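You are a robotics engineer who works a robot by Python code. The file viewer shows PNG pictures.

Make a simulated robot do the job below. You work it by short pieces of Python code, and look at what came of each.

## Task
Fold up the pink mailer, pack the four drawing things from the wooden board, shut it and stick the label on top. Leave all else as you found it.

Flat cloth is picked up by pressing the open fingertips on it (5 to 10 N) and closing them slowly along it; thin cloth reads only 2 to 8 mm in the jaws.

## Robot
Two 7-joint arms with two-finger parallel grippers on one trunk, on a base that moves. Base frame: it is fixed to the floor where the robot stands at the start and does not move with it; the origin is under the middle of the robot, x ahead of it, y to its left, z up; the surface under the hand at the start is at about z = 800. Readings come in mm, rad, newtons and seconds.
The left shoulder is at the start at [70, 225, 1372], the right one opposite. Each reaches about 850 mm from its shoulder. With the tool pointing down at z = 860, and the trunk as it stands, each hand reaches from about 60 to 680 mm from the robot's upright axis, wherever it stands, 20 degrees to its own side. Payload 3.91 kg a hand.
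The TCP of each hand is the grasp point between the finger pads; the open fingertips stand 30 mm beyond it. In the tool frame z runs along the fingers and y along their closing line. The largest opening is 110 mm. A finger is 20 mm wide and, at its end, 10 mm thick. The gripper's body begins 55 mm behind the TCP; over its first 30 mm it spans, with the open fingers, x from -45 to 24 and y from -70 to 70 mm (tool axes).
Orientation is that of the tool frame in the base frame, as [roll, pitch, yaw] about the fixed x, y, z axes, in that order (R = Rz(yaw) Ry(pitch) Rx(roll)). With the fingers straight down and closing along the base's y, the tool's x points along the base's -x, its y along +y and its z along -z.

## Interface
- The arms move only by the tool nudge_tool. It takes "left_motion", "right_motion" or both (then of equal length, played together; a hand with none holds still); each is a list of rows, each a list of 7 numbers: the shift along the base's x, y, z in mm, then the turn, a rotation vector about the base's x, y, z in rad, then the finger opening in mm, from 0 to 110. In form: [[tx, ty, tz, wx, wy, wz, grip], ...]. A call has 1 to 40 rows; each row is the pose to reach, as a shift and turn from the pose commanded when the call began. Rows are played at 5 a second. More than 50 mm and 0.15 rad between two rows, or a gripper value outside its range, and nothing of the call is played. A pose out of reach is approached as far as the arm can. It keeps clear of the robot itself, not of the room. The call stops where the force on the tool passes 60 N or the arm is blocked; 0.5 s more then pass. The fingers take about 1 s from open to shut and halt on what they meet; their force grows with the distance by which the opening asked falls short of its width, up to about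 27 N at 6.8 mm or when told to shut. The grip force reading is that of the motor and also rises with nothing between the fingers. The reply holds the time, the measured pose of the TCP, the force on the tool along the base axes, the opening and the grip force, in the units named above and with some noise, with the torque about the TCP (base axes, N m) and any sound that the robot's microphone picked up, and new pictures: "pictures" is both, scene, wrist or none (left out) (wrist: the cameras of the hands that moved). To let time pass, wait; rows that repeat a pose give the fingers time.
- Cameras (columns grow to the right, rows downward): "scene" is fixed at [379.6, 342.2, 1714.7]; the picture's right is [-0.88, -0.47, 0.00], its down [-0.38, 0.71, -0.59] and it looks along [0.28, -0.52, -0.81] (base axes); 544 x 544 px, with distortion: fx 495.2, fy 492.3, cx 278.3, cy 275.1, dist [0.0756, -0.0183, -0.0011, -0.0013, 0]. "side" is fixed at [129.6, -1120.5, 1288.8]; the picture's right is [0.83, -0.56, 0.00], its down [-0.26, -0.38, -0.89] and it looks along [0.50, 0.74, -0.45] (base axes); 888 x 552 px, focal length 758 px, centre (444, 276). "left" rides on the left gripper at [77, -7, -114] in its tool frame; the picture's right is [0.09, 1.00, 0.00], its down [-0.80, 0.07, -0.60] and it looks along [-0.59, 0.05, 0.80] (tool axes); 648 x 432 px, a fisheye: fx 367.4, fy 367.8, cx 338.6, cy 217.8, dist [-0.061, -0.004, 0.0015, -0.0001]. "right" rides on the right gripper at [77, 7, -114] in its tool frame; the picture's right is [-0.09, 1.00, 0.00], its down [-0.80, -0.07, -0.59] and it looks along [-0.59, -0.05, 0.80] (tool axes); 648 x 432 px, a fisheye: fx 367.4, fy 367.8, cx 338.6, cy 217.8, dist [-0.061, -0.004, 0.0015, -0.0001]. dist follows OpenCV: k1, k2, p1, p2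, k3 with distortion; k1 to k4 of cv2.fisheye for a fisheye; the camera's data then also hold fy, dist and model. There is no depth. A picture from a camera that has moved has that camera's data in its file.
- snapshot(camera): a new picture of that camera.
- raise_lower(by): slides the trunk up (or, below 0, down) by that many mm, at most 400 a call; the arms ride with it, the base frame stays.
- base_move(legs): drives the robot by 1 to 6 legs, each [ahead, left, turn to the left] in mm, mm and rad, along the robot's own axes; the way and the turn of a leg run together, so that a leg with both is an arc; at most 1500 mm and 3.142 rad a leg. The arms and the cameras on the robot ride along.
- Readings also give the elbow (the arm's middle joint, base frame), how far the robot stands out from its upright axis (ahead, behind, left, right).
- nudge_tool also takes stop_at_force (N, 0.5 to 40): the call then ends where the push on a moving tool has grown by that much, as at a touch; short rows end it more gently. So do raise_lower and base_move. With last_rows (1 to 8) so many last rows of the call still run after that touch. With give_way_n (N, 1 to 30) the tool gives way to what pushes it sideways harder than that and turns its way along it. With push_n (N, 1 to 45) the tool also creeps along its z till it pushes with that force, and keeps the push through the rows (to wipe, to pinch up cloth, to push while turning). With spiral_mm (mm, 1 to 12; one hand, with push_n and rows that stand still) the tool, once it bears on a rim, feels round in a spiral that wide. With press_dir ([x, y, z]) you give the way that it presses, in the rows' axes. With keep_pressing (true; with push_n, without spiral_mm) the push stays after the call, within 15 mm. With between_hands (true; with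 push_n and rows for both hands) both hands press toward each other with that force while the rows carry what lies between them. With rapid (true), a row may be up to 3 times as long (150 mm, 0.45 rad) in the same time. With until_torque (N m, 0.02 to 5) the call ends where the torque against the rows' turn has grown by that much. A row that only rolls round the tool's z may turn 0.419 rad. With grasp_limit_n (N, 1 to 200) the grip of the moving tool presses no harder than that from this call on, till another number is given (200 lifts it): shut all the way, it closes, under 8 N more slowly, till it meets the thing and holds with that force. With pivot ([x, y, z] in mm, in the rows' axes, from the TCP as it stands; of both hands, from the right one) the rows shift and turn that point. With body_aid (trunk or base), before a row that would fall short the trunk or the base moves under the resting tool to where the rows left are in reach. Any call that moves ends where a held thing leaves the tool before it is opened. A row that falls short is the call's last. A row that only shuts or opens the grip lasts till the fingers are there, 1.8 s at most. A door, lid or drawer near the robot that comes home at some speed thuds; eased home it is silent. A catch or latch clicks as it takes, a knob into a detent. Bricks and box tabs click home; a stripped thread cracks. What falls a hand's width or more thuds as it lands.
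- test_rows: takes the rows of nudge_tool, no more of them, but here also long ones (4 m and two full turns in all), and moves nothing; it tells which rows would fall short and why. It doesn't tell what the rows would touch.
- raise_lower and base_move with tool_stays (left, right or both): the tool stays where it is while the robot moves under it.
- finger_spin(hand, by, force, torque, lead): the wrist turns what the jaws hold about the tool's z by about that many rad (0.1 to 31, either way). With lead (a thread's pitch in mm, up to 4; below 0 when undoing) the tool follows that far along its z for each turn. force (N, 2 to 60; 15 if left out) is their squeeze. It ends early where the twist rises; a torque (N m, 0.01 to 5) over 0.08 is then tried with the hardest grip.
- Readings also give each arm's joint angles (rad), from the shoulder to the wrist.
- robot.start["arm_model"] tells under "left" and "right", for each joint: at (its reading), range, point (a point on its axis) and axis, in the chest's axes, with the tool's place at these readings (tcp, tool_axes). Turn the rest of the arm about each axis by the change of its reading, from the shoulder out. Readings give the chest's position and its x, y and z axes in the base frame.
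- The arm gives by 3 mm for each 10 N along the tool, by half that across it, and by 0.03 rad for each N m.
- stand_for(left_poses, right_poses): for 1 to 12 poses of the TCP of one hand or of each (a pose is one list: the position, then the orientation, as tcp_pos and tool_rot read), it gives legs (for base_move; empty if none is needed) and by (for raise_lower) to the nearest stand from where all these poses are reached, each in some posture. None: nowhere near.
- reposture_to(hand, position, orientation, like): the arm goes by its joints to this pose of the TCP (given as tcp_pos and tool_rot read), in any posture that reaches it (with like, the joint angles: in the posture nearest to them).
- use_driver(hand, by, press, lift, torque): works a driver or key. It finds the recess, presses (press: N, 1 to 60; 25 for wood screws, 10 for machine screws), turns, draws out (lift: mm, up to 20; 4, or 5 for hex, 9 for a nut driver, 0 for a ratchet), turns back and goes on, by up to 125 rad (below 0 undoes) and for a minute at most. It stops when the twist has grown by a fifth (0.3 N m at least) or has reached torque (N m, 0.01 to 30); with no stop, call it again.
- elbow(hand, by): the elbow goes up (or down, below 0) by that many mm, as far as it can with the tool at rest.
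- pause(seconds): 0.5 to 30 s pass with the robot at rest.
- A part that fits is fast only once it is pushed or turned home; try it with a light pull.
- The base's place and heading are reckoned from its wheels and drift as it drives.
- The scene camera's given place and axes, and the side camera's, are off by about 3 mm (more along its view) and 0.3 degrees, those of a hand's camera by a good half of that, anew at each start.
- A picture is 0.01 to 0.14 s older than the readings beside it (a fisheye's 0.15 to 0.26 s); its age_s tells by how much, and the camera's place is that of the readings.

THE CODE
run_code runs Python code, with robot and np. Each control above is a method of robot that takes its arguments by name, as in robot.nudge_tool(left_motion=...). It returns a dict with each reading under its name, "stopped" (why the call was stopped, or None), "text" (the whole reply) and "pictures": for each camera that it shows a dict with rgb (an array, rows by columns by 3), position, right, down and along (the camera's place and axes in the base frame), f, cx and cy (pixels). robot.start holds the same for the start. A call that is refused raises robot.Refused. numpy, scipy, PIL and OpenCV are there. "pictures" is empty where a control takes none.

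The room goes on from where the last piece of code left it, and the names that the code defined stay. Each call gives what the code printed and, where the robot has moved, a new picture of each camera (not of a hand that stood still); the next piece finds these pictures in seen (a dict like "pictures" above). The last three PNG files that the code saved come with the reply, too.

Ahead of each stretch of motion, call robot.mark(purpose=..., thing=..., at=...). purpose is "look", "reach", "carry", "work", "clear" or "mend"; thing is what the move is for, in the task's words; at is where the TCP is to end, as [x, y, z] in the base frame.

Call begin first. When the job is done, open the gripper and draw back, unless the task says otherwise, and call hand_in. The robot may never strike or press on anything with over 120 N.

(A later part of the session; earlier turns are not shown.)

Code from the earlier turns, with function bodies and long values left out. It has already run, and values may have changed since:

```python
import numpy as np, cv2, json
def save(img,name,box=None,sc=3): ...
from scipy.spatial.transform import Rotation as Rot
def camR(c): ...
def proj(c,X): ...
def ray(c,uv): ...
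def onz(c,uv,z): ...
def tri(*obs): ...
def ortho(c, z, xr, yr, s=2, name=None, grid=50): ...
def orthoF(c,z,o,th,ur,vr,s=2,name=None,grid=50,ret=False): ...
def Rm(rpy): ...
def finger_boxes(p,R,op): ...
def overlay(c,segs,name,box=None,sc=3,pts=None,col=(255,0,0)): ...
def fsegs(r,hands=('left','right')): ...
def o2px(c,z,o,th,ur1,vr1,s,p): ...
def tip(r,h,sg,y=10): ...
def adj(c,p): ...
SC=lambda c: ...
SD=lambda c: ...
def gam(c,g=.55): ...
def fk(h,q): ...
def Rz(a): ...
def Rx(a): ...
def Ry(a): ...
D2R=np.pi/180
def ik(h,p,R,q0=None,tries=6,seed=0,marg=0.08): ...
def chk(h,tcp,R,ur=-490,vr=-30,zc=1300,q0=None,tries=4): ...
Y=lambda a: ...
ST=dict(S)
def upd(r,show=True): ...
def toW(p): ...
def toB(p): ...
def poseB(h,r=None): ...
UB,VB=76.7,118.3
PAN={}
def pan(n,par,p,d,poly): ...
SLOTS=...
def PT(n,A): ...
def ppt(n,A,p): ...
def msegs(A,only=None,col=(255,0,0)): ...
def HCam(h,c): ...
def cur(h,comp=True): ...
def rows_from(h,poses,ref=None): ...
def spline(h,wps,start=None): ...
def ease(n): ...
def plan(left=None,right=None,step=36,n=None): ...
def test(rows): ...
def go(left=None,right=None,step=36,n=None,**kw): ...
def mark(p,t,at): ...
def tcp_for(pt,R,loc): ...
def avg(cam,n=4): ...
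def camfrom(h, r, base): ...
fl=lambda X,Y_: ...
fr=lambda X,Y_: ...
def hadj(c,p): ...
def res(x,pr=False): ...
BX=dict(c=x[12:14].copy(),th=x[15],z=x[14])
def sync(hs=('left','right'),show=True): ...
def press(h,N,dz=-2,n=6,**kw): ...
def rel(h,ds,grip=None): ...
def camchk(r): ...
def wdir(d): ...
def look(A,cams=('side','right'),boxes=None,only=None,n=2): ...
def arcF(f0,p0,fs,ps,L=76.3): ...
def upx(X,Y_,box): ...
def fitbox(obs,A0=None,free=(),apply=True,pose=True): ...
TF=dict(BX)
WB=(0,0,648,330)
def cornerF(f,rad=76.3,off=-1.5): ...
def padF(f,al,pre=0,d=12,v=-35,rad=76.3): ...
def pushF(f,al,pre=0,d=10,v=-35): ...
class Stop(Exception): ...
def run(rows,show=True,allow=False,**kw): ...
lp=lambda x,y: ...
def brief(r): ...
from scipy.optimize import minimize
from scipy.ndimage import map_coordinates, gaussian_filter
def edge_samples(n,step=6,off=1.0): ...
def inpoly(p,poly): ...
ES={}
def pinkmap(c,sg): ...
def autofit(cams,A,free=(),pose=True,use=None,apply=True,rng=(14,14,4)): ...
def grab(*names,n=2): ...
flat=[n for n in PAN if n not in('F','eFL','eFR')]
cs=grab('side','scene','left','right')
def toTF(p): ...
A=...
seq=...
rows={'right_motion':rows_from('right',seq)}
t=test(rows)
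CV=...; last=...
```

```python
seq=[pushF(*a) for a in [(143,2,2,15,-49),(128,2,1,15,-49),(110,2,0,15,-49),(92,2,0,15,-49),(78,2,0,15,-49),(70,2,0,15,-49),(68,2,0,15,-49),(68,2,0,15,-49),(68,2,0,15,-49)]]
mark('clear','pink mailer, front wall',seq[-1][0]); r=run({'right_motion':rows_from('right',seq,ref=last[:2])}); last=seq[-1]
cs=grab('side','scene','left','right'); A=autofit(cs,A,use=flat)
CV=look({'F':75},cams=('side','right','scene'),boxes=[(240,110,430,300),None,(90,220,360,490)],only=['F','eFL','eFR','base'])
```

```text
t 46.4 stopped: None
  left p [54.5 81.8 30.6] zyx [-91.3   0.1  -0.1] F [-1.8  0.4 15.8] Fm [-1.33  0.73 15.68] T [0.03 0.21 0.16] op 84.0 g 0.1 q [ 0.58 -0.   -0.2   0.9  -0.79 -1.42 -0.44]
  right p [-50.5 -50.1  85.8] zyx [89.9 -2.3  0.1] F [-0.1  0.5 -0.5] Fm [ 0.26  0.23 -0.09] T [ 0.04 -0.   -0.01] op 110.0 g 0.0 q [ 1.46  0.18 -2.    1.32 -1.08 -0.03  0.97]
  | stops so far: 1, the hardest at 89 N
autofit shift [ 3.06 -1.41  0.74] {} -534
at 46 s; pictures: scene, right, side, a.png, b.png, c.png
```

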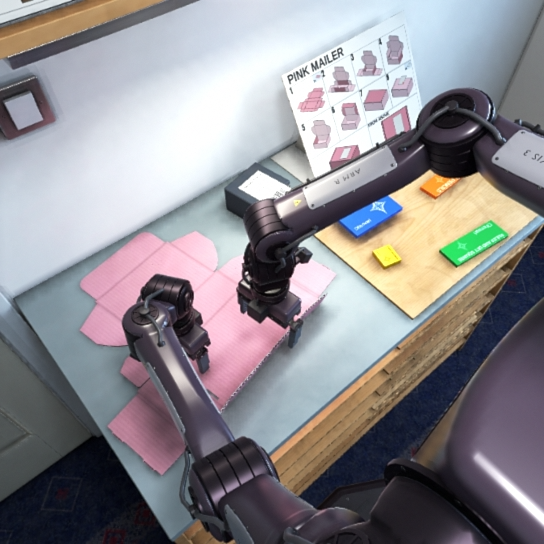

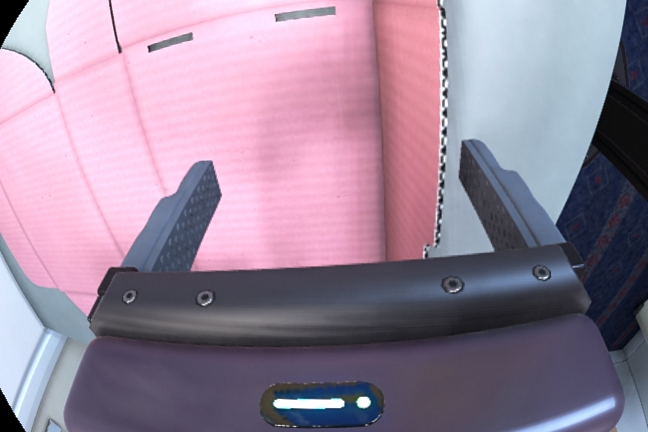

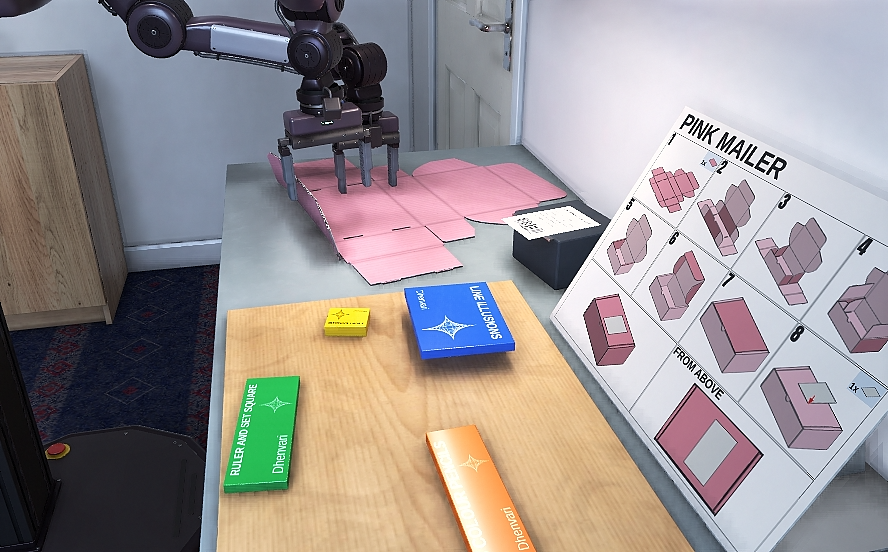

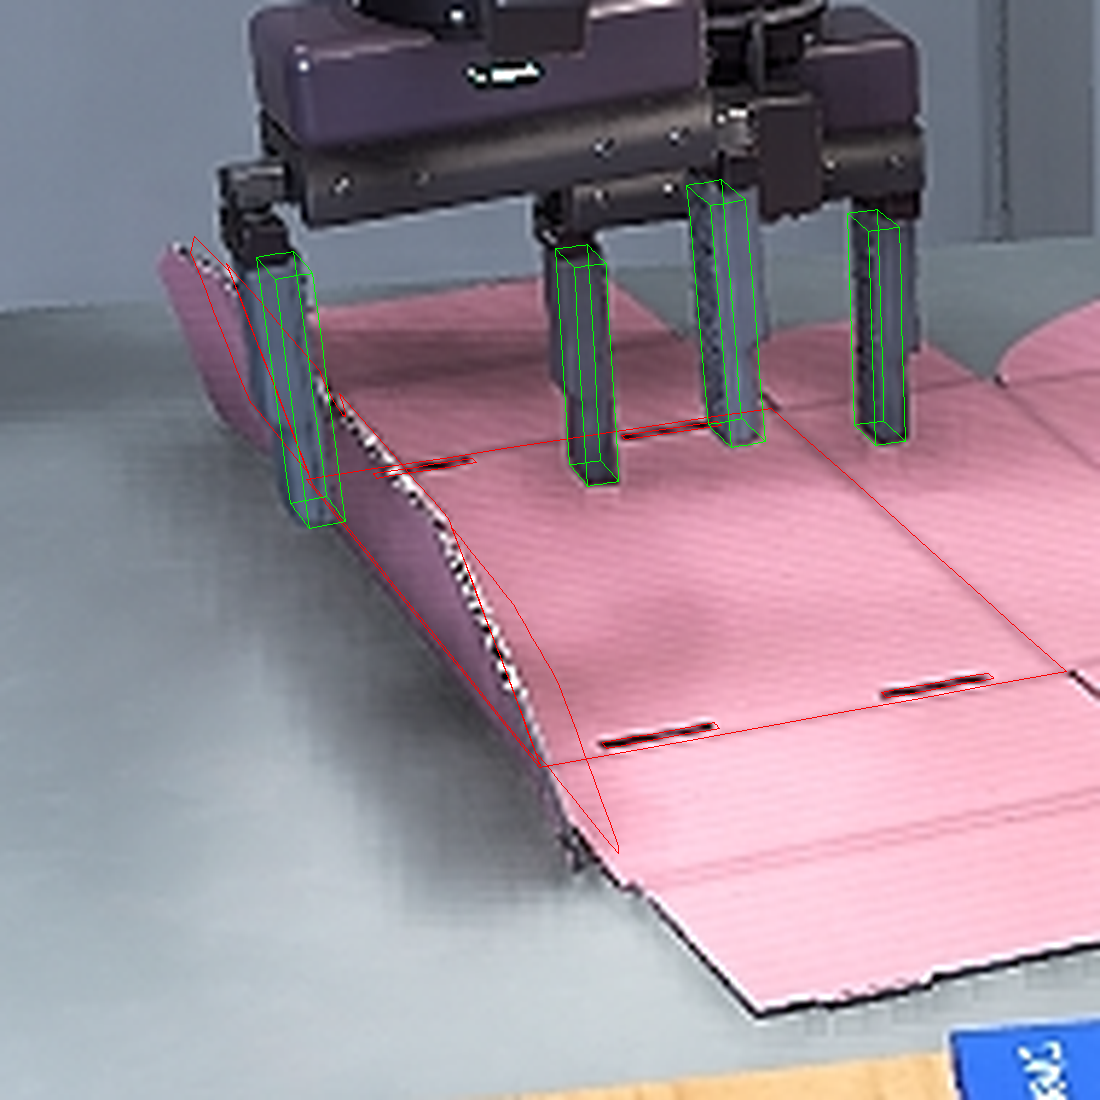

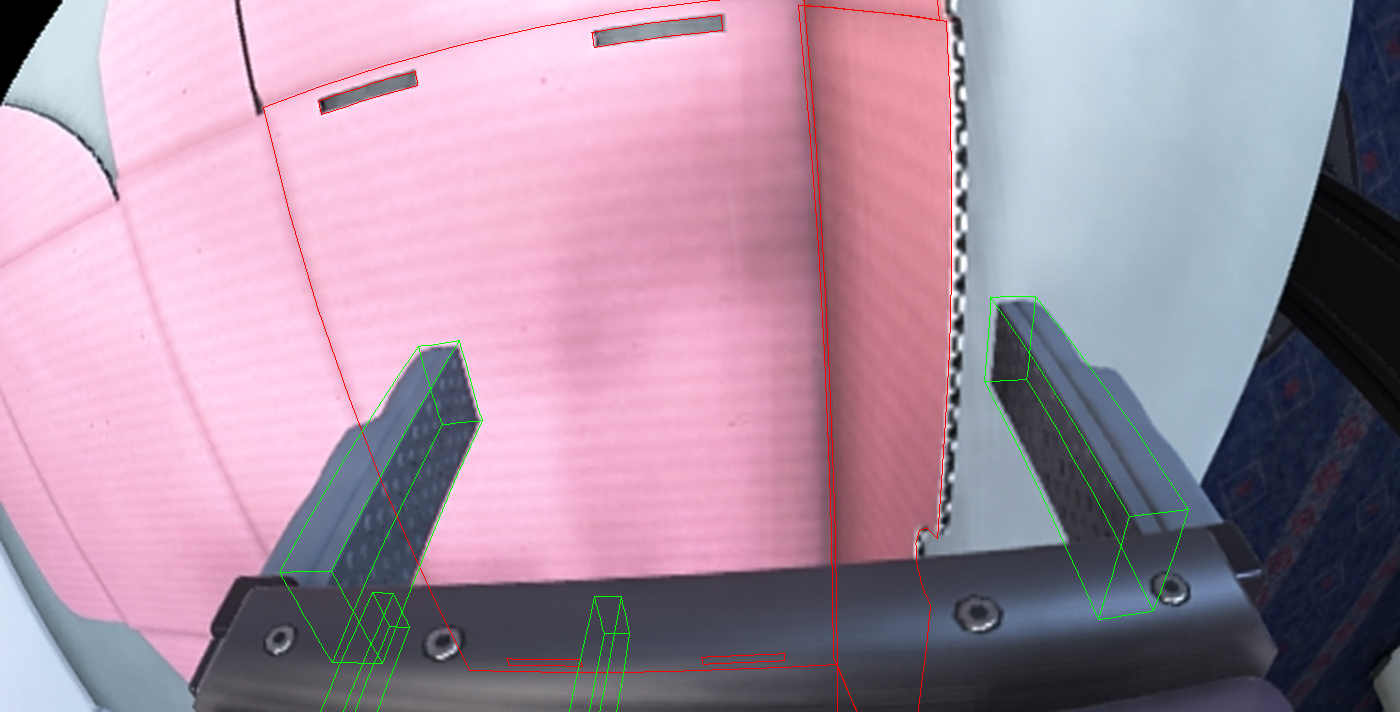

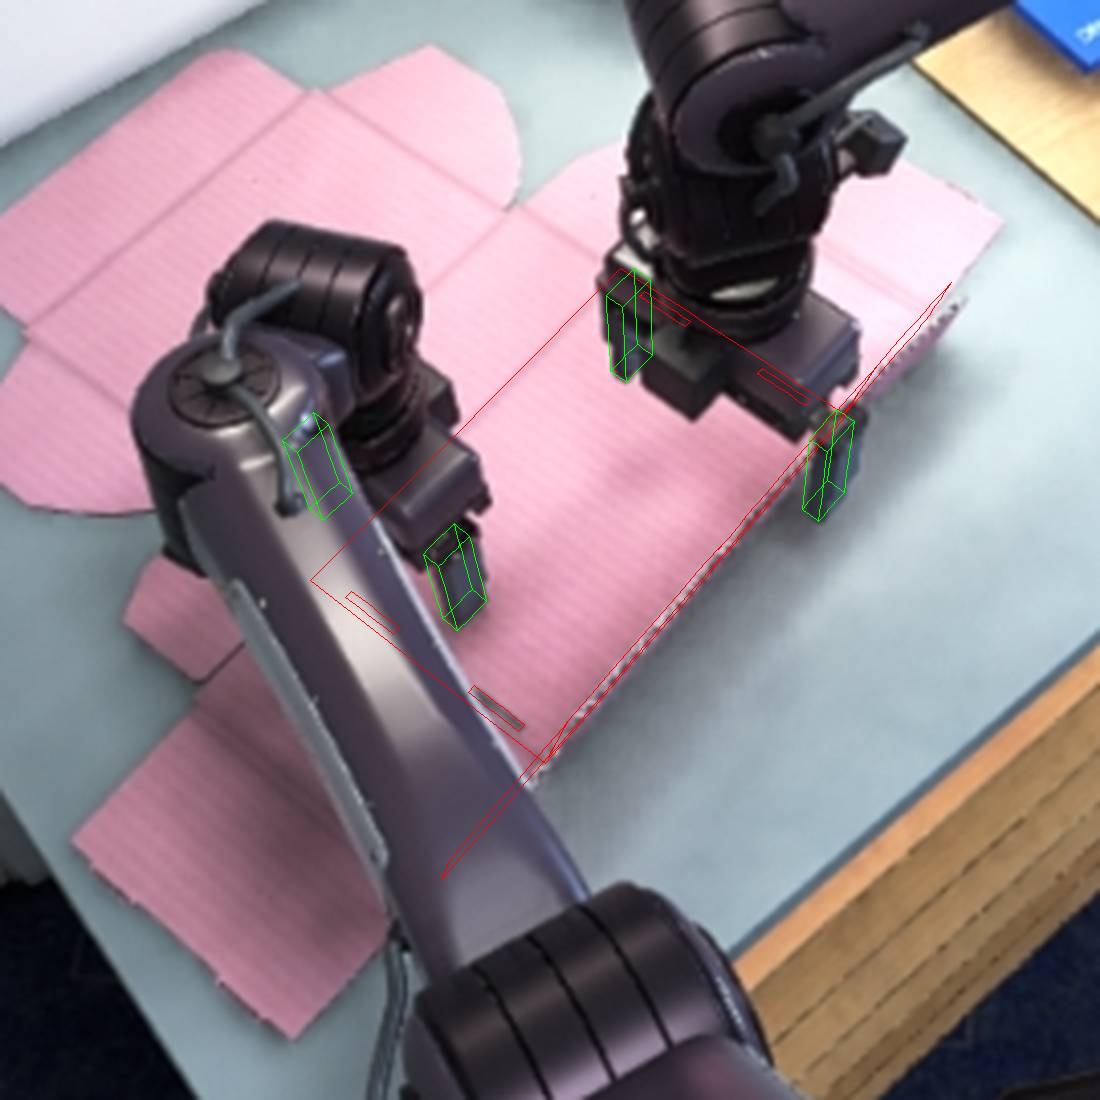

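```python
A={'F':75,'eFL':-10,'eFR':-10}
print('robot in TF',(np.r_[ST['robot x, y, heading'][:2],0]-np.r_[TF['c'],0])@Rz(TF['th']),'box',toTF([0,0,0]),(BX['th']-TF['th'])/D2R)
def frameTF(u,v,a): return dict(c=(np.array([u,v,0.])@Rz(TF['th']).T)[:2]+TF['c'],th=TF['th']+a*D2R,z=TF['z'])
def ikB(h,p,R,fr=None,dz=0,q0=None,tries=1,dxy=(0,0)):
    fr=fr or BX; W=Rz(fr['th']); pw=W@np.array(p,float)+np.r_[fr['c'],fr['z']]; C=np.array(ST['chest axes']).T
    cp=np.array(ST['chest position'])+[0,0,dz]+Rz(TF['th'])@np.r_[dxy,0]
    e,q,P_=ik(h,C.T@(pw-cp)-[4,0,-2],C.T@W@R,ST[h+'_joint angles'] if q0 is None else q0,tries)
    return e,q,(P_@C.T+cp-np.r_[fr['c'],fr['z']])@W
def RS(sg,ga,ps=0,ro=0):
    # hand lying on its side, pointing inward from the left (sg=1) or right (sg=-1), camera up
    return Rz(sg*ps*D2R)@Rx(-sg*(90-ga)*D2R)@Y(sg*90)@Rz(ro*D2R)
def tipp(tip,R): return np.array(tip,float)-30*R[:,2]
NF=frameTF(-40,45,0)
def backtip(f,r=113,v=112,off=11): a=f*D2R; return (UB+r*np.cos(a)+off*np.sin(a),v,r*np.sin(a)-off*np.cos(a))
for dz in (0,-60,-120):
    print('dz',dz); q=None
    for tip,ga,ps in [((190,138,8),28,10),(backtip(30),5,10),(backtip(60),0,10),(backtip(90),0,5),(backtip(140),8,0),((100,160,25),25,0),((80,70,25),25,0),((-85,70,35),25,0)]:
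        R=RS(1,ga,ps); e,q,P_=ikB('left',tipp(tip,R),R,NF,dz,q,tries=6 if q is None else 1); print('  ',np.round(tip),round(e,1),q,P_[3].round(),P_[4].round())
```

```text
robot in TF [-482.94  -18.37    0.  ] box [53.26 11.11  0.  ] 12.019930075715882
dz 0
   [190 138   8] 71.9 [ 0.95  0.28 -1.86  0.16 -0.22  1.33 -2.39] [-141.  230.  349.] [ 83. 285. 180.]
   [180. 112.  47.] 127.7 [ 0.87  0.23 -1.58  0.15 -0.18  1.59 -2.44] [-151.  214.  331.] [ 64. 259. 149.]
   [143. 112.  92.] 2.3 [ 0.82  0.35 -1.45  0.18  0.06  1.6  -2.23] [-164.  248.  328.] [ 41. 315. 142.]
   [ 88. 112. 113.] 0.0 [ 0.76  0.64 -1.59  0.68  0.61  1.44 -1.78] [-204.  327.  339.] [ -9. 334. 131.]
   [ -3. 112.  81.] 0.0 [ 0.91  0.87 -1.99  1.09  0.56  1.22 -2.  ] [-219.  382.  389.] [-71. 351. 146.]
   [100 160  25] 0.2 [ 0.92  0.51 -1.99  0.39  0.34  1.39 -2.03] [-168.  296.  353.] [ 30. 357. 156.]
   [80 70 25] 0.0 [ 1.05  0.6  -2.1   0.86  0.24  1.05 -2.11] [-159.  320.  386.] [ 20. 289. 166.]
   [-85  70  35] 0.0 [ 0.83  1.06 -1.78  1.56 -0.22  0.72 -2.65] [-260.  417.  409.] [-112.  302.  193.]
dz -60
   [190 138   8] 0.0 [ 1.05  0.44 -1.96  0.36  0.16  1.25 -1.98] [-140.  276.  317.] [ 87. 325. 150.]
   [180. 112.  47.] 9.9 [ 0.91  0.33 -1.54  0.17  0.    1.54 -2.21] [-148.  245.  287.] [ 73. 313. 118.]
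   [143. 112.  92.] 0.0 [ 0.85  0.64 -1.57  0.69  0.54  1.35 -1.75] [-188.  327.  296.] [ 27. 332. 108.]
   [ 88. 112. 113.] 0.0 [ 0.91  0.84 -1.72  1.02  0.6   1.29 -1.75] [-210.  374.  328.] [ -8. 346. 128.]
   [ -3. 112.  81.] 0.0 [ 1.04  1.05 -1.93  1.38  0.21  1.16 -2.21] [-239.  416.  374.] [-62. 354. 159.]
   [100 160  25] 0.0 [ 1.17  0.73 -2.16  0.84  0.34  1.23 -1.99] [-167.  354.  362.] [ 32. 370. 157.]
   [80 70 25] 0.0 [ 1.18  0.76 -2.01  1.14 -0.06  0.97 -2.28] [-169.  359.  369.] [ 29. 291. 174.]
   [-85  70  35] 0.0 [ 0.77  1.2  -1.56  1.75 -0.4   0.66 -2.66] [-290.  437.  372.] [-110.  306.  192.]
dz -120
   [190 138   8] 0.0 [ 1.25  0.66 -1.98  0.78 -0.05  1.1  -2.09] [-145.  335.  317.] [ 93. 334. 159.]
   [180. 112.  47.] 0.0 [ 0.97  0.59 -1.65  0.6   0.45  1.34 -1.75] [-164.  314.  254.] [ 65. 331.  83.]
   [143. 112.  92.] 0.0 [ 0.99  0.82 -1.67  1.    0.51  1.22 -1.73] [-196.  371.  280.] [ 28. 342. 105.]
   [ 88. 112. 113.] 0.0 [ 1.04  1.   -1.72  1.26  0.38  1.21 -1.86] [-225.  406.  309.] [ -5. 351. 135.]
   [ -3. 112.  81.] 0.0 [ 1.05  1.2  -1.72  1.56 -0.14  1.12 -2.36] [-269.  437.  336.] [-55. 355. 165.]
   [100 160  25] 0.0 [ 1.35  0.88 -2.1   1.09 -0.08  1.17 -2.25] [-181.  386.  349.] [ 42. 367. 172.]
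   [80 70 25] 0.0 [ 1.25  0.89 -1.86  1.32 -0.32  0.91 -2.38] [-186.  386.  334.] [ 35. 293. 178.]
   [-85  70  35] 0.0 [ 0.71  1.32 -1.36  1.92 -0.5   0.63 -2.6 ] [-313.  450.  334.] [-112.  308.  190.]
at 46 s; pictures: none, as the robot has not moved
```

```python
def boxpts(x,y,z,st=7):
    g=[np.linspace(a,b,max(2,int(np.ceil(abs(b-a)/st))+1)) for a,b in(x,y,z)]
    P_=np.stack(np.meshgrid(*g,indexing='ij'),-1).reshape(-1,3)
    m=np.zeros(len(P_),bool)
    for i,(a,b) in enumerate((x,y,z)): m|=np.isclose(P_[:,i],a)|np.isclose(P_[:,i],b)
    return P_[m]
def cylpts(r,z0,z1): return np.array([[r*np.cos(a),r*np.sin(a),z] for a in np.linspace(0,2*np.pi,28,endpoint=False) for z in np.linspace(z0,z1,7)])
_sp=np.random.RandomState(0).randn(400,3); _sp/=np.linalg.norm(_sp,axis=1)[:,None]
def handpts(op):
    H={}
    for sg,nm in((1,'f+'),(-1,'f-')):
        a=op/2+.5; H[nm]=np.vstack([boxpts((-10,10),(sg*a,sg*(a+10)),(8,30),4),boxpts((-10,10),(sg*a,sg*(a+14)),(-42,8),5)]); H[nm+'m']=boxpts((-12,12),(sg*(a-1),sg*(a+15)),(-66,-42))
    H['body']=np.vstack([boxpts((-24,24),(-53,53),(-96,-55)),boxpts((-45,-24),(-20,20),(-100,-62))])
    H['ring']=cylpts(39,-135,-96); H['j6']=_sp*54+[0,0,-190]; H['cam']=np.vstack([boxpts((66,104),(-22,22),(-142,-102)),boxpts((38,70),(-6,6),(-122,-108))])
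    return H
def pdist(P_,n,A):
    R,t=PT(n,A); q=(P_-t)@R; poly=PAN[n][3][:,:2]; a=poly; b=np.roll(poly,-1,0); d=b-a
    rel_=q[:,None,:2]-a; s=np.clip((rel_*d).sum(-1)/(d*d).sum(-1),0,1); de=np.linalg.norm(rel_-s[...,None]*d,axis=-1).min(1)
    c=((a[:,1]>q[:,None,1])!=(b[:,1]>q[:,None,1]))&(q[:,None,0]<d[:,0]*(q[:,None,1]-a[:,1])/np.where(d[:,1]==0,1e-9,d[:,1])+a[:,0]); ins=c.sum(1)%2==1
    dz=np.abs(q[:,2]+1.3)-1.5
    return np.where(ins,dz,np.hypot(de,np.maximum(dz,0)))
def clear(p,R,op,A,lim=8,skip=()):
    out=[]
    for k,H in handpts(op).items():
        P_=H@R.T+p
        if P_[:,2].min()+2.6<lim: out.append((k,'table',round(float(P_[:,2].min()+2.6),1)))
        for n in PAN:
            if n in skip: continue
            d=pdist(P_,n,A).min()
            if d<lim: out.append((k,n,round(float(d),1)))
    return out
RP=Ry(-15*D2R)@Y(90); pin=cornerF(75,56,0)+[0,-45,0]; print(pin,poseB('right')[0])
mark('reach','pink mailer, front wall as a handle',pin)
r=go(right=[(pin+[10,-2,3],Ry(-10*D2R)@Y(90),75),(pin,RP,30),(pin,RP,0)],step=22)
```

```text
[-91.19 -45.    52.99] [-54.19 -47.97  85.77]
t 48.8 stopped: None
  left p [52.5 82.5 30.6] zyx [-92.    0.1  -0.1] F [-2.6  1.5 16.8] Fm [-1.93  0.88 15.8 ] T [0.08 0.22 0.14] op 84.0 g 0.0 q [ 0.58 -0.01 -0.2   0.9  -0.8  -1.43 -0.44]
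  right p [-89.9 -42.8  53.1] zyx [ 90.1 -14.6   0.1] F [ 1.2 -1.2 -0.7] Fm [ 0.79 -0.52 -0.23] T [ 0.01 -0.09 -0.06] op 2.7 g 26.4 q [ 1.42  0.28 -2.1   1.59 -0.88 -0.38  1.06]
  | stops so far: 1, the hardest at 89 N
at 49 s; pictures: scene, right, side
```

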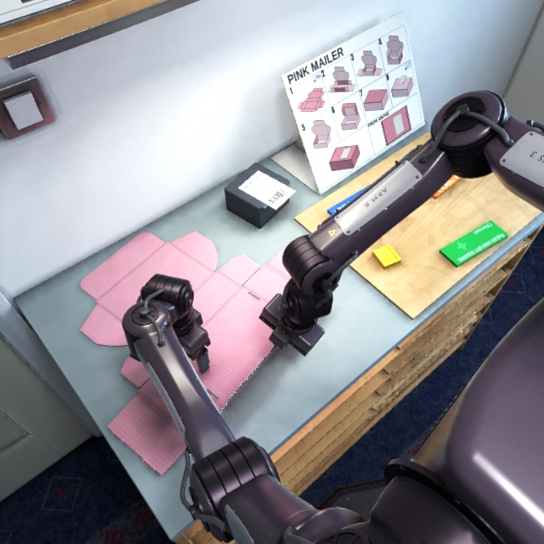

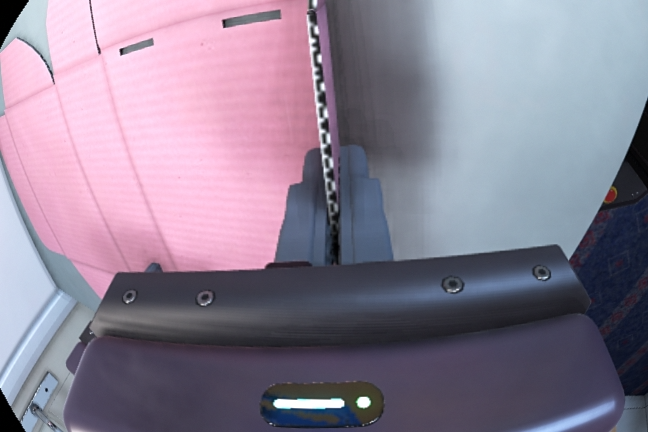

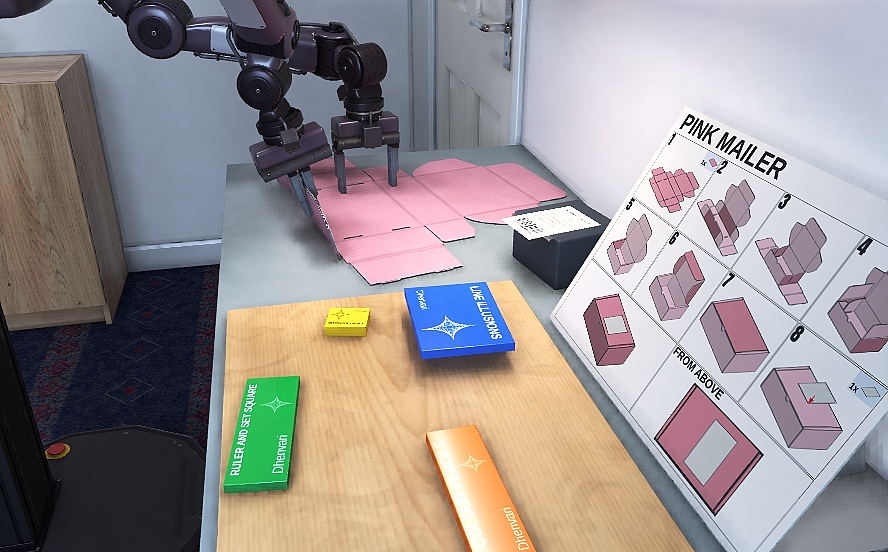

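```python
def conv(p,R,fa,fb):
    pw=Rz(fa['th'])@np.array(p,float)+np.r_[fa['c'],fa['z']]; return (pw-np.r_[fb['c'],fb['z']])@Rz(fb['th']),Rz(fa['th']-fb['th'])@R
def fkB(h,q):
    p,R,P_,_=fk(h,q); C=np.array(ST['chest axes']).T; return toB(C@(p+[4,0,-2])+ST['chest position']),Rz(-BX['th'])@C@R
RLa=RS(1,28,10); preL=tipp((178,205,30),RLa)
gp,gR=conv(preL+[0,0,115],RLa,NF,BX)
q0=np.array(ST['left_joint angles'])
e,q1,_=ikB('left',gp,gR,q0=[1.25,.66,-1.98,.78,-.05,1.1,-2.09]); print(e,q1)
for t in np.linspace(0,1,9):
    p,R=fkB('left',q0+(q1-q0)*t); print(round(t,2),p.round(),R[:,2].round(2),R[:,0].round(2))
```

```text
2.146903307966125e-06 [ 1.29  0.75 -2.09  0.76  0.17  1.21 -1.94]
0.0 [54. 81. 31.] [ 0. -0. -1.] [ 0.04  1.   -0.  ]
0.12 [116.  57.  49.] [ 0.25 -0.11 -0.96] [ 0.28  0.96 -0.04]
0.25 [169.  42.  72.] [ 0.46 -0.24 -0.86] [0.52 0.85 0.05]
0.38 [208.  38.  97.] [ 0.59 -0.38 -0.71] [0.71 0.66 0.24]
0.5 [230.  45. 120.] [ 0.63 -0.53 -0.57] [0.77 0.41 0.48]
0.62 [233.  67. 138.] [ 0.57 -0.68 -0.46] [0.7  0.12 0.7 ]
0.75 [217. 106. 149.] [ 0.42 -0.81 -0.41] [ 0.51 -0.16  0.84]
0.88 [184. 164. 154.] [ 0.22 -0.88 -0.42] [ 0.25 -0.37  0.89]
1.0 [134. 242. 159.] [-0.03 -0.88 -0.47] [-0.02 -0.47  0.88]
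at 49 s; pictures: none, as the robot has not moved
```

```python
def jpath(h,q0,q1,goal,ts,shrink=0.):
    p0,R0_=poseB(h); a=fkB(h,q0); b=fkB(h,q1); out=[]
    for t in ts:
        p,R=fkB(h,q0+(q1-q0)*t); p=p+(1-t)*(p0-a[0])+t*(goal[0]-b[0]); p=p*(1-shrink)+shrink*(p0+(goal[0]-p0)*t)
        R=Rot.from_rotvec((1-t)*Rot.from_matrix(R0_@a[1].T).as_rotvec()+t*Rot.from_matrix(goal[1]@b[1].T).as_rotvec()).as_matrix()@R; out.append((p,R))
    return out
def steps(rw):
    a=np.array([[0]*7]+rw); Q=Rot.from_rotvec(a[:,3:6]); return np.linalg.norm(np.diff(a[:,:3],axis=0),axis=1).max(),(Q[1:]*Q[:-1].inv()).magnitude().max()
n=25; ts=ease(n); jp=jpath('left',q0,q1,(gp,gR),ts,0.3)
Ls=[(p+[0,0,22*min(1,(i+1)/2)*(1-t)],R,max(0,84-110*t)) for i,((p,R),t) in enumerate(zip(jp,ts))]
pr,Rr=cur('right'); g2=conv(pr+[0,0,1.0],Rr,NF,BX); f,_=spline('right',[(g2[0],g2[1],0)])
Rs=[f(0)]*5+[f(t) for t in ease(12)]+[f(1)]*(n-17)
rows={'left_motion':rows_from('left',Ls),'right_motion':rows_from('right',Rs)}
print(steps(rows['left_motion']),steps(rows['right_motion'])); t=test(rows)
if 'every row' in t['text']:
    mark('carry','pink mailer, back to its working place',g2[0]); r=run(rows); BX=dict(NF); brief(r)
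```

```text
(np.float64(23.02139181647303), np.float64(0.145329714053731)) (np.float64(11.179437392237071), np.float64(0.020171861123147523))
left hand would fall short: row 25 (row 25: joint 3 at its end (1 is at the shoulder); short by 5.0 mm and 2.758 rad; another posture of the arm reaches the last pose; with body_aid the robot looks for a place from which the rows are in reach)
at 49 s; pictures: scene, side
```

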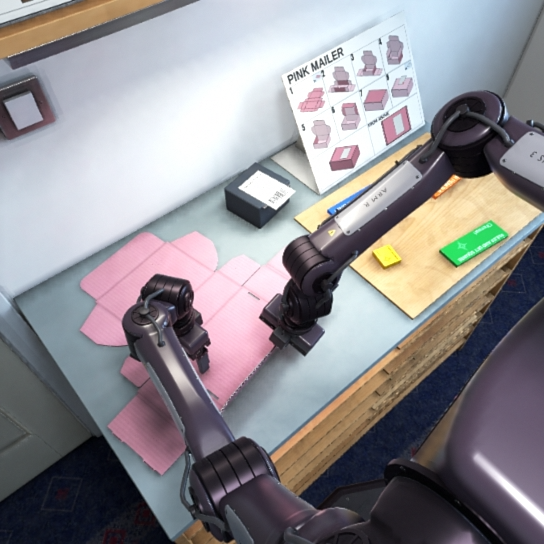

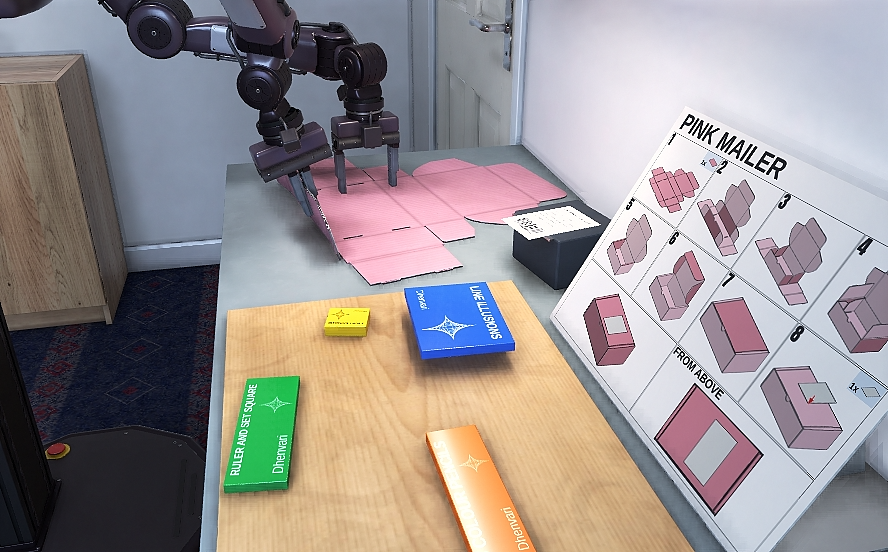

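```python
def rows_from(h,poses,ref=None):
    p0,R0_=ref[:2] if ref is not None else cur(h); W=Rz(BX['th']); out=[]; prev=np.zeros(3)
    for p,R,g in poses:
        w=W@Rot.from_matrix(R@R0_.T).as_rotvec(); a=np.linalg.norm(w)
        if a>1:
            w2=w*(a-2*np.pi)/a
            if np.linalg.norm(w2-prev)<np.linalg.norm(w-prev): w=w2
        prev=w; out.append([float(v) for v in np.r_[W@(np.array(p,float)-p0),w,np.clip(g,0,110)]])
    return out
rows={'left_motion':rows_from('left',Ls),'right_motion':rows_from('right',Rs)}; t=test(rows)
if 'every row' in t['text']:
    mark('carry','pink mailer, back to its working place',g2[0]); r=run(rows,show=False); BX=dict(NF); brief(r)
```

```text
every row is in reach
t 54.9 stopped: None
  left p [172.2 229.1 157.8] zyx [ 94.7  -8.9 -61.9] F [ 0.2  0.2 -0.2]  T [-0.02 -0.02 -0.02] op 0.3 g 21.1 q [ 1.24  0.73 -1.79  0.7  -0.57  1.19 -2.55]
  right p [-90.9 -44.5  54.7] zyx [ 90.  -14.9   0.2] F [-0.8 -0.4  0.2]  T [ 0.11 -0.02  0.04] op 2.7 g 26.6 q [ 1.3   0.12 -2.02  1.74 -1.14 -0.61  1.61]
  | stops so far: 1, the hardest at 89 N
at 55 s; pictures: scene, right, left, side
```

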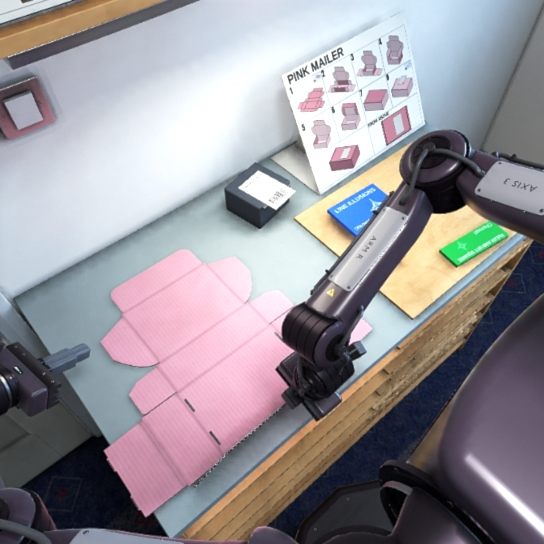

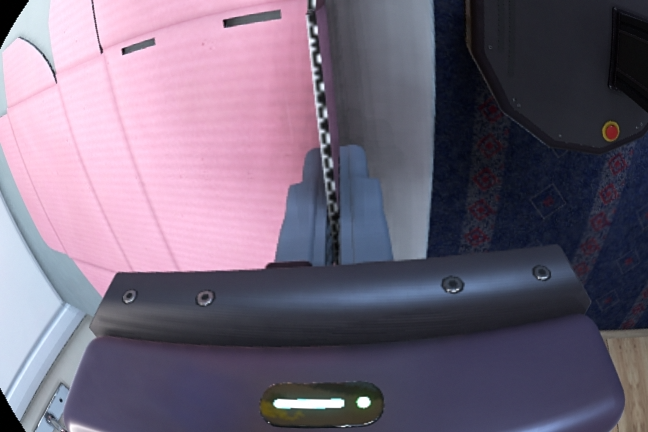

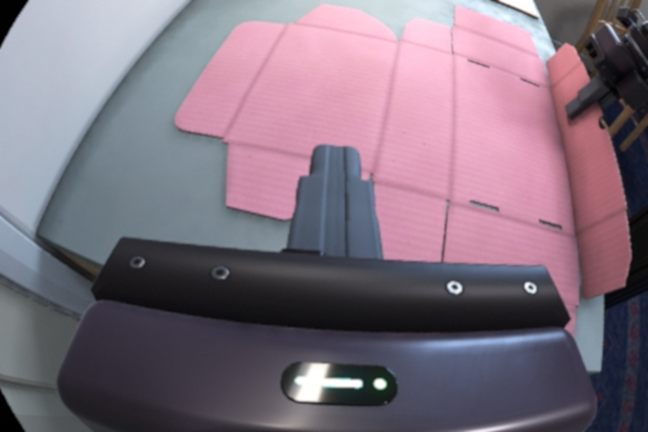

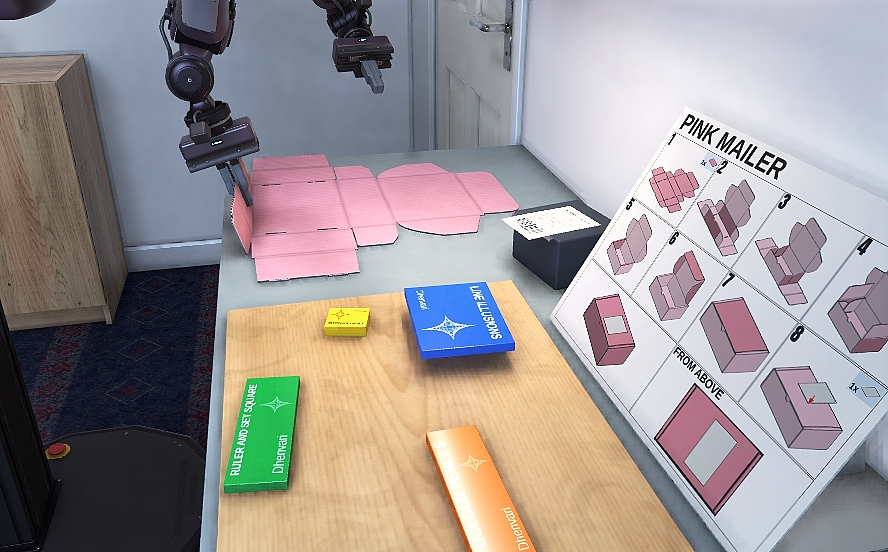

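```python
cs=grab('side','scene','left','right'); A=autofit(cs,A,use=flat); print(toTF([0,0,0]),(BX['th']-TF['th'])/D2R)
pr,Rr=cur('right'); PIN0=(pr+[0,0,-1.0],Rr)
piv=np.array([-UB,-45,0.]); Q=Rx(7.5*D2R); up=(piv+Q@(pr-piv)+[0,0,53],Q@Rr,0)
mark('carry','pink mailer, lift it to get a finger under the lid',up[0])
r=go(right=[up],step=18,show=False)
mark('reach','pink mailer, under the lid',preL)
r=upd(robot.raise_lower(by=-112,tool_stays='right')); print(r['chest position'])
CV=look(None,cams=('side','left','scene'),boxes=[(180,80,540,300),None,(20,220,380,530)])
```

```text
autofit shift [-0.09  0.38  0.06] {} -577
[-40.09  45.38   0.  ] 0.06360804253420412
t 58.7 stopped: None
  left p [172.6 227.7  46.5] zyx [ 94.6  -8.7 -62. ] F [-0.4 -0.1  0.9]  T [-0.   -0.02  0.01] op 0.3 g 21.1 q [ 1.24  0.72 -1.78  0.68 -0.6   1.2  -2.58]
  right p [-90.9 -50.9 108.5] zyx [ 89.8 -14.6   7.4] F [ 0.5 -0.4 -0.1]  T [-0.09 -0.   -0.08] op 2.7 g 26.4 q [ 1.6   0.3  -1.75  2.14 -1.35 -0.35  1.84]
  | stops so far: 1, the hardest at 89 N
[180.8, 131.3, 1210.6]
at 59 s; pictures: scene, right, left, side, a.png, b.png, c.png
```

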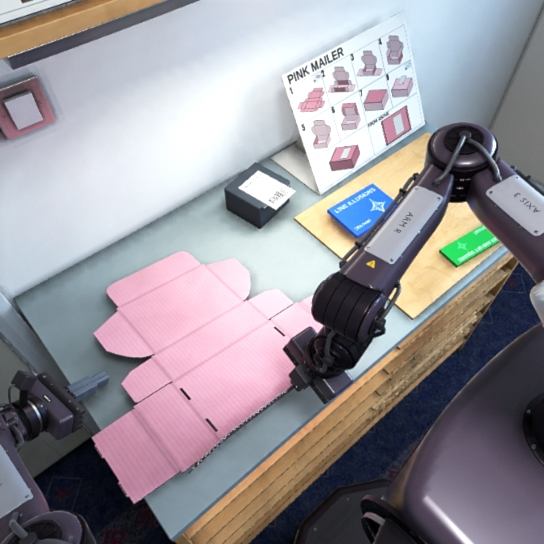

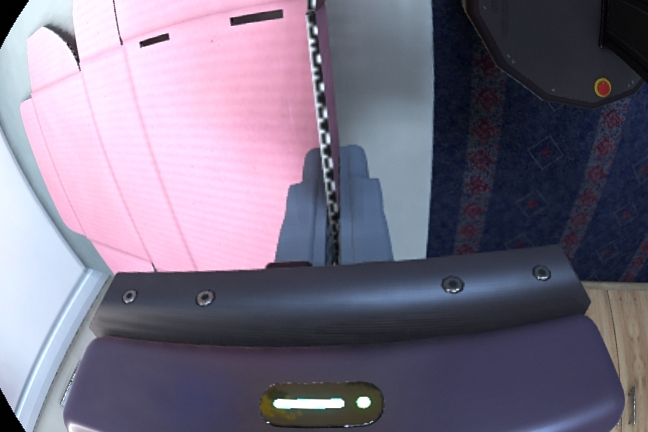

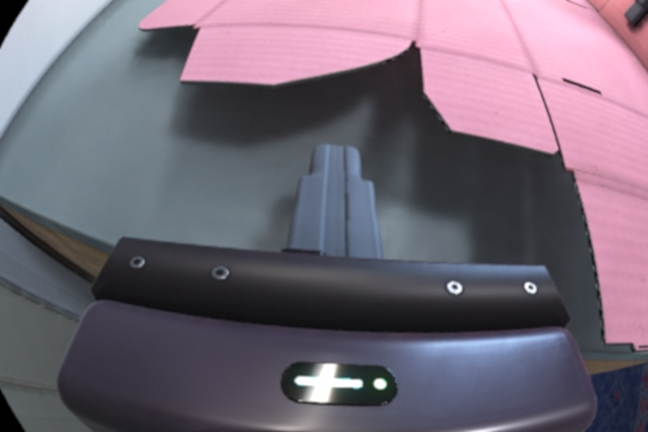

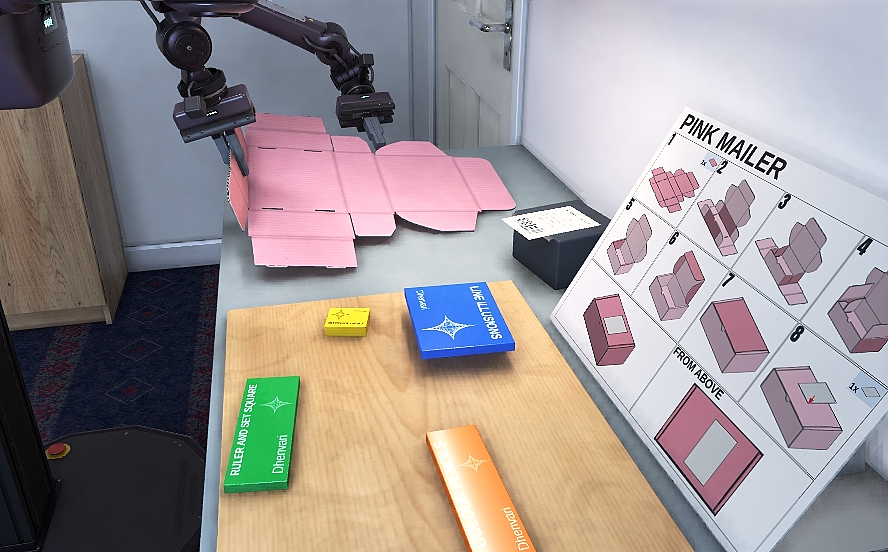

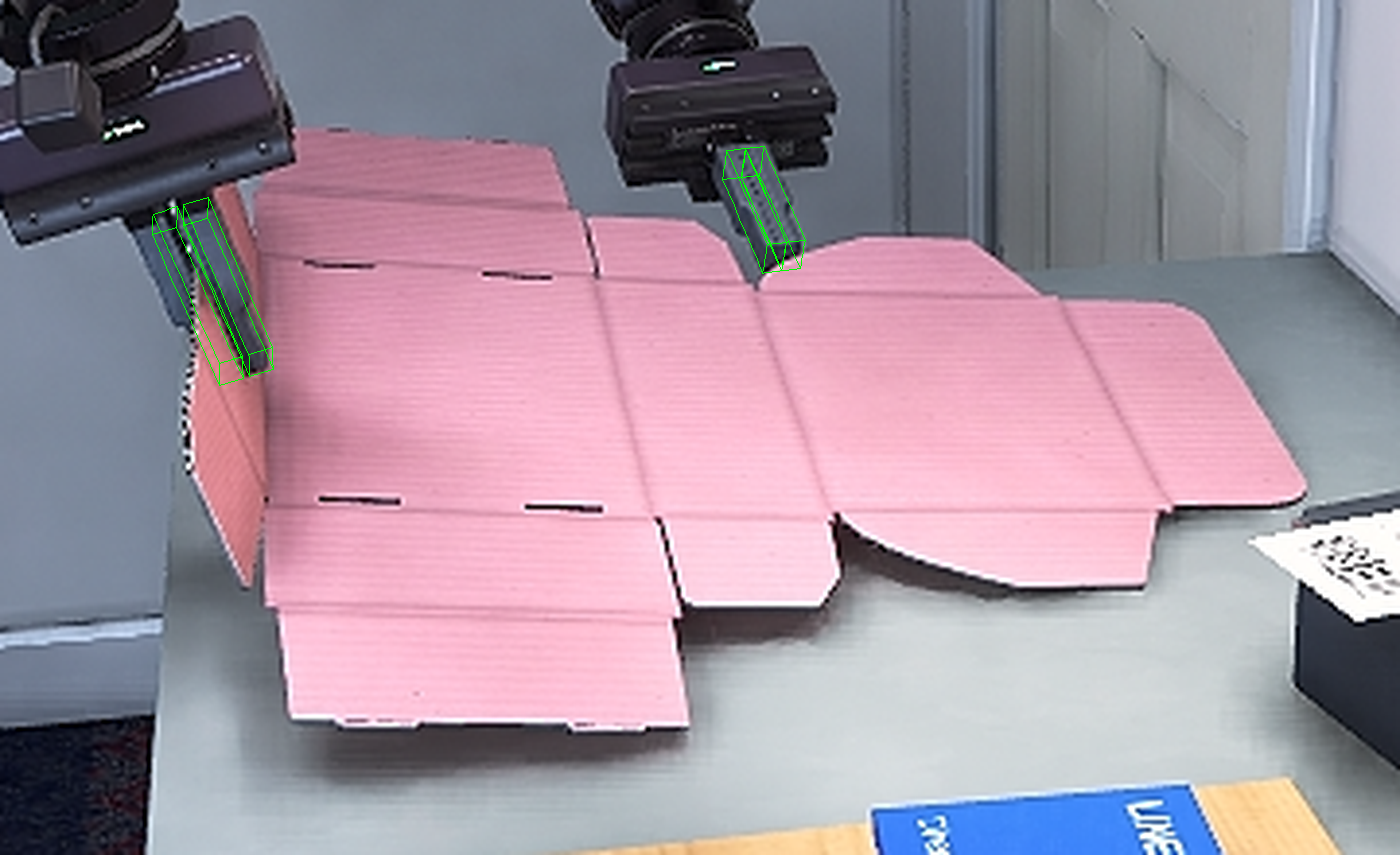

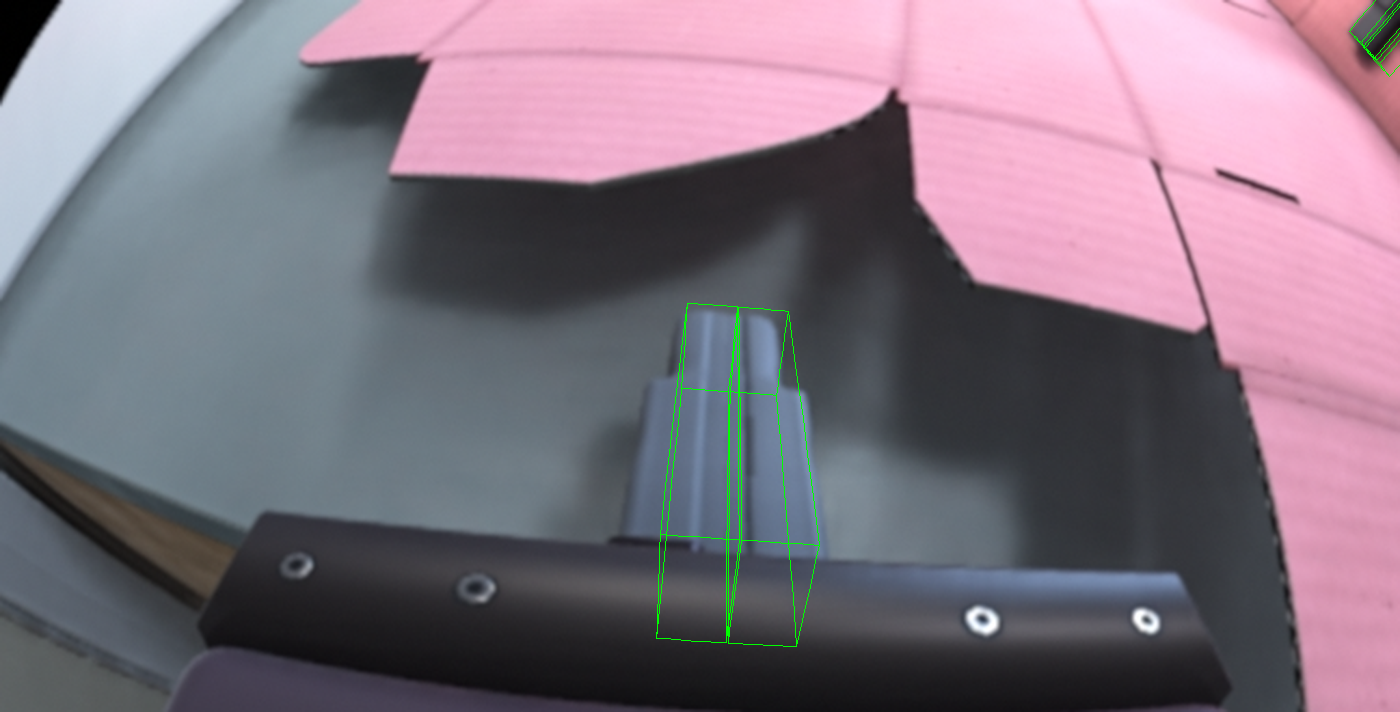

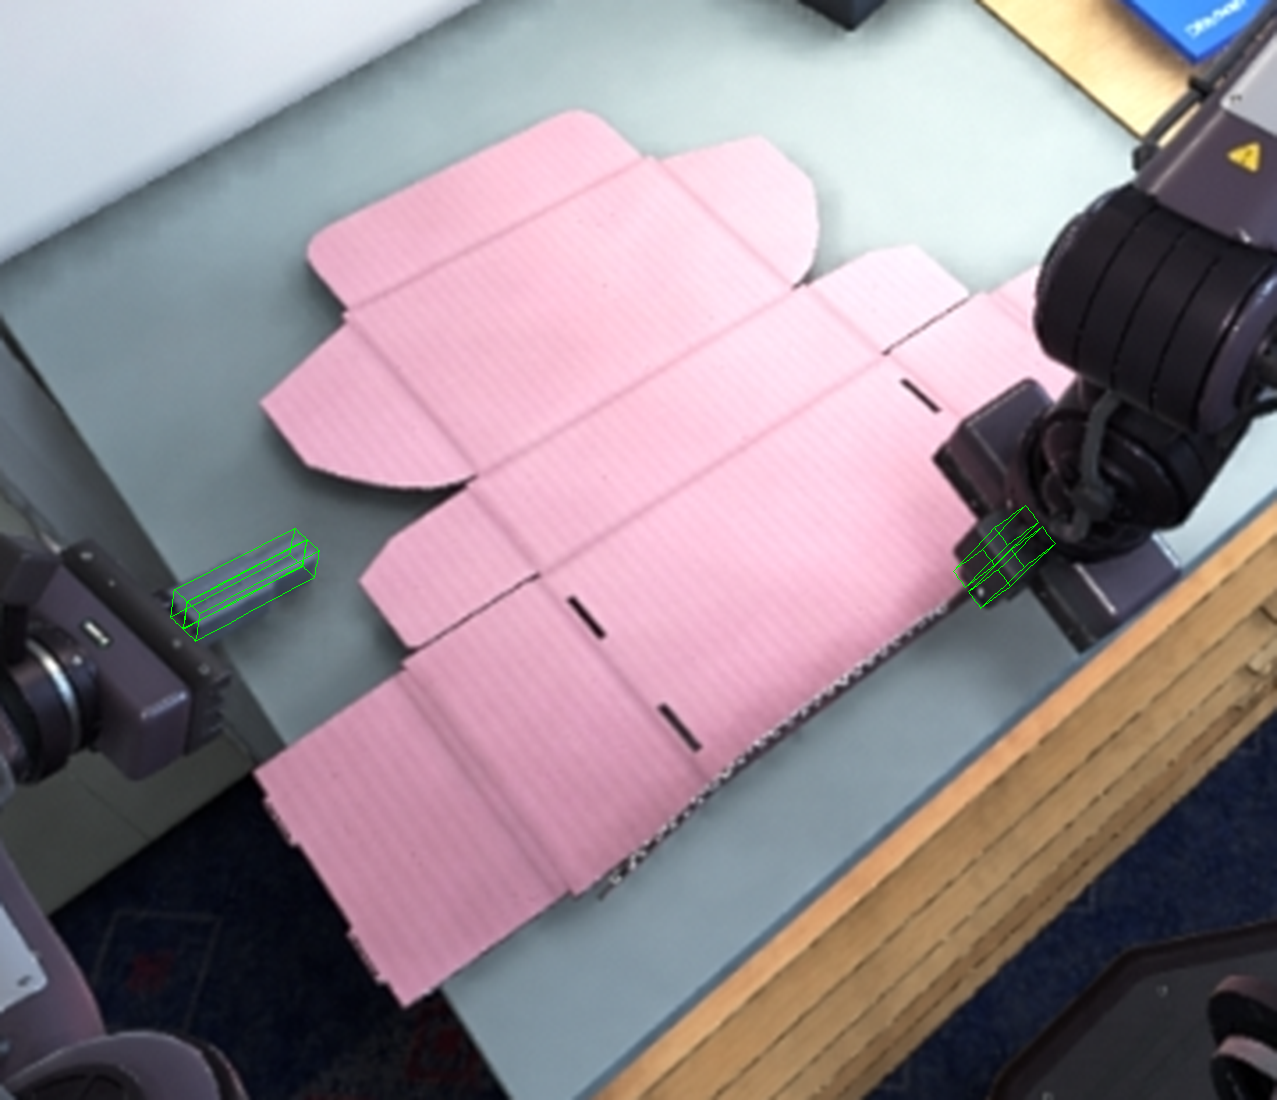

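```python
sb=(180,80,540,300); cb=(20,220,380,530)
def T3(*ob): X,e=tri(*ob); return toB(X).round(1),np.round(e,1)
print('flap near corner',T3((CV['left'],upx(595,181,WB)),(CV['side'],upx(868,237,sb)),(CV['scene'],upx(310,465,cb))))
print('flap far corner',T3((CV['left'],upx(390,175,WB)),(CV['side'],upx(970,240,sb)),(CV['scene'],upx(260,404,cb))))
print('root',T3((CV['left'],upx(895,90,WB)),(CV['side'],upx(757,290,sb)),(CV['scene'],upx(474,478,cb))))
print('ear corner',T3((CV['left'],upx(974,281,WB)),(CV['side'],upx(700,221,sb)),(CV['scene'],upx(360,581,cb))))
for tip,ga in (((190,138,10),27),((190,130,10),25)):
    R=RS(1,ga,10); print(clear(tipp(tip,R),R,0,{'B':12,'F':75}))
```

```text
flap near corner (array([214.8, 174.6,  47.3]), array([0.5, 1.6, 2. ]))
flap far corner (array([268.4, 176.4,  42.3]), array([0.6, 0.4, 1. ]))
root (array([151.2, 112.1,  44.6]), array([1.7, 0.9, 1.1]))
ear corner (array([132.9, 188.4,  56.8]), array([0.9, 1.4, 2. ]))
[('f+', 'table', 3.7), ('f+', 'dL', -1.5), ('f-', 'table', 3.7), ('f-', 'dL', -1.3)]
[('f+', 'table', 3.5), ('f+', 'dL', -1.5), ('f-', 'table', 3.5), ('f-', 'dL', -1.2)]
at 59 s; pictures: none, as the robot has not moved
```

```python
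RLi=RS(1,27,10); ins=tipp((190,134,10),RLi)
rows=plan(left=[(tipp((182,180,16),RLi),RLi),(ins,RLi)],step=20); t=test(rows); assert 'every row' in t['text']
mark('reach','pink mailer, under the lid',ins); r=run(rows,show=False)
mark('carry','pink mailer, set it down',PIN0[0]); r=go(right=[(PIN0[0]+[0,0,.5],PIN0[1],0)],step=18)
CV=look(None,cams=('side','left'),boxes=[(180,80,540,300),None])
```

```text
every row is in reach
t 61.7 stopped: None
  left p [184.9 161.3  22.3] zyx [ 94.5  -8.8 -62.2] F [-0.5  1.3 -0.4]  T [-0.01  0.02  0.01] op 0.3 g 21.5 q [ 1.18  0.63 -1.7   0.7  -0.55  1.07 -2.53]
  right p [-90.6 -46.6  54.6] zyx [ 89.9 -15.4   0.4] F [ 1.5 -1.3  1.2]  T [-0.01 -0.08 -0.19] op 2.7 g 26.8 q [ 1.69  0.09 -2.    2.   -1.22 -0.33  1.9 ]
  | stops so far: 1, the hardest at 89 N
at 62 s; pictures: scene, right, left, side, a.png, b.png
```

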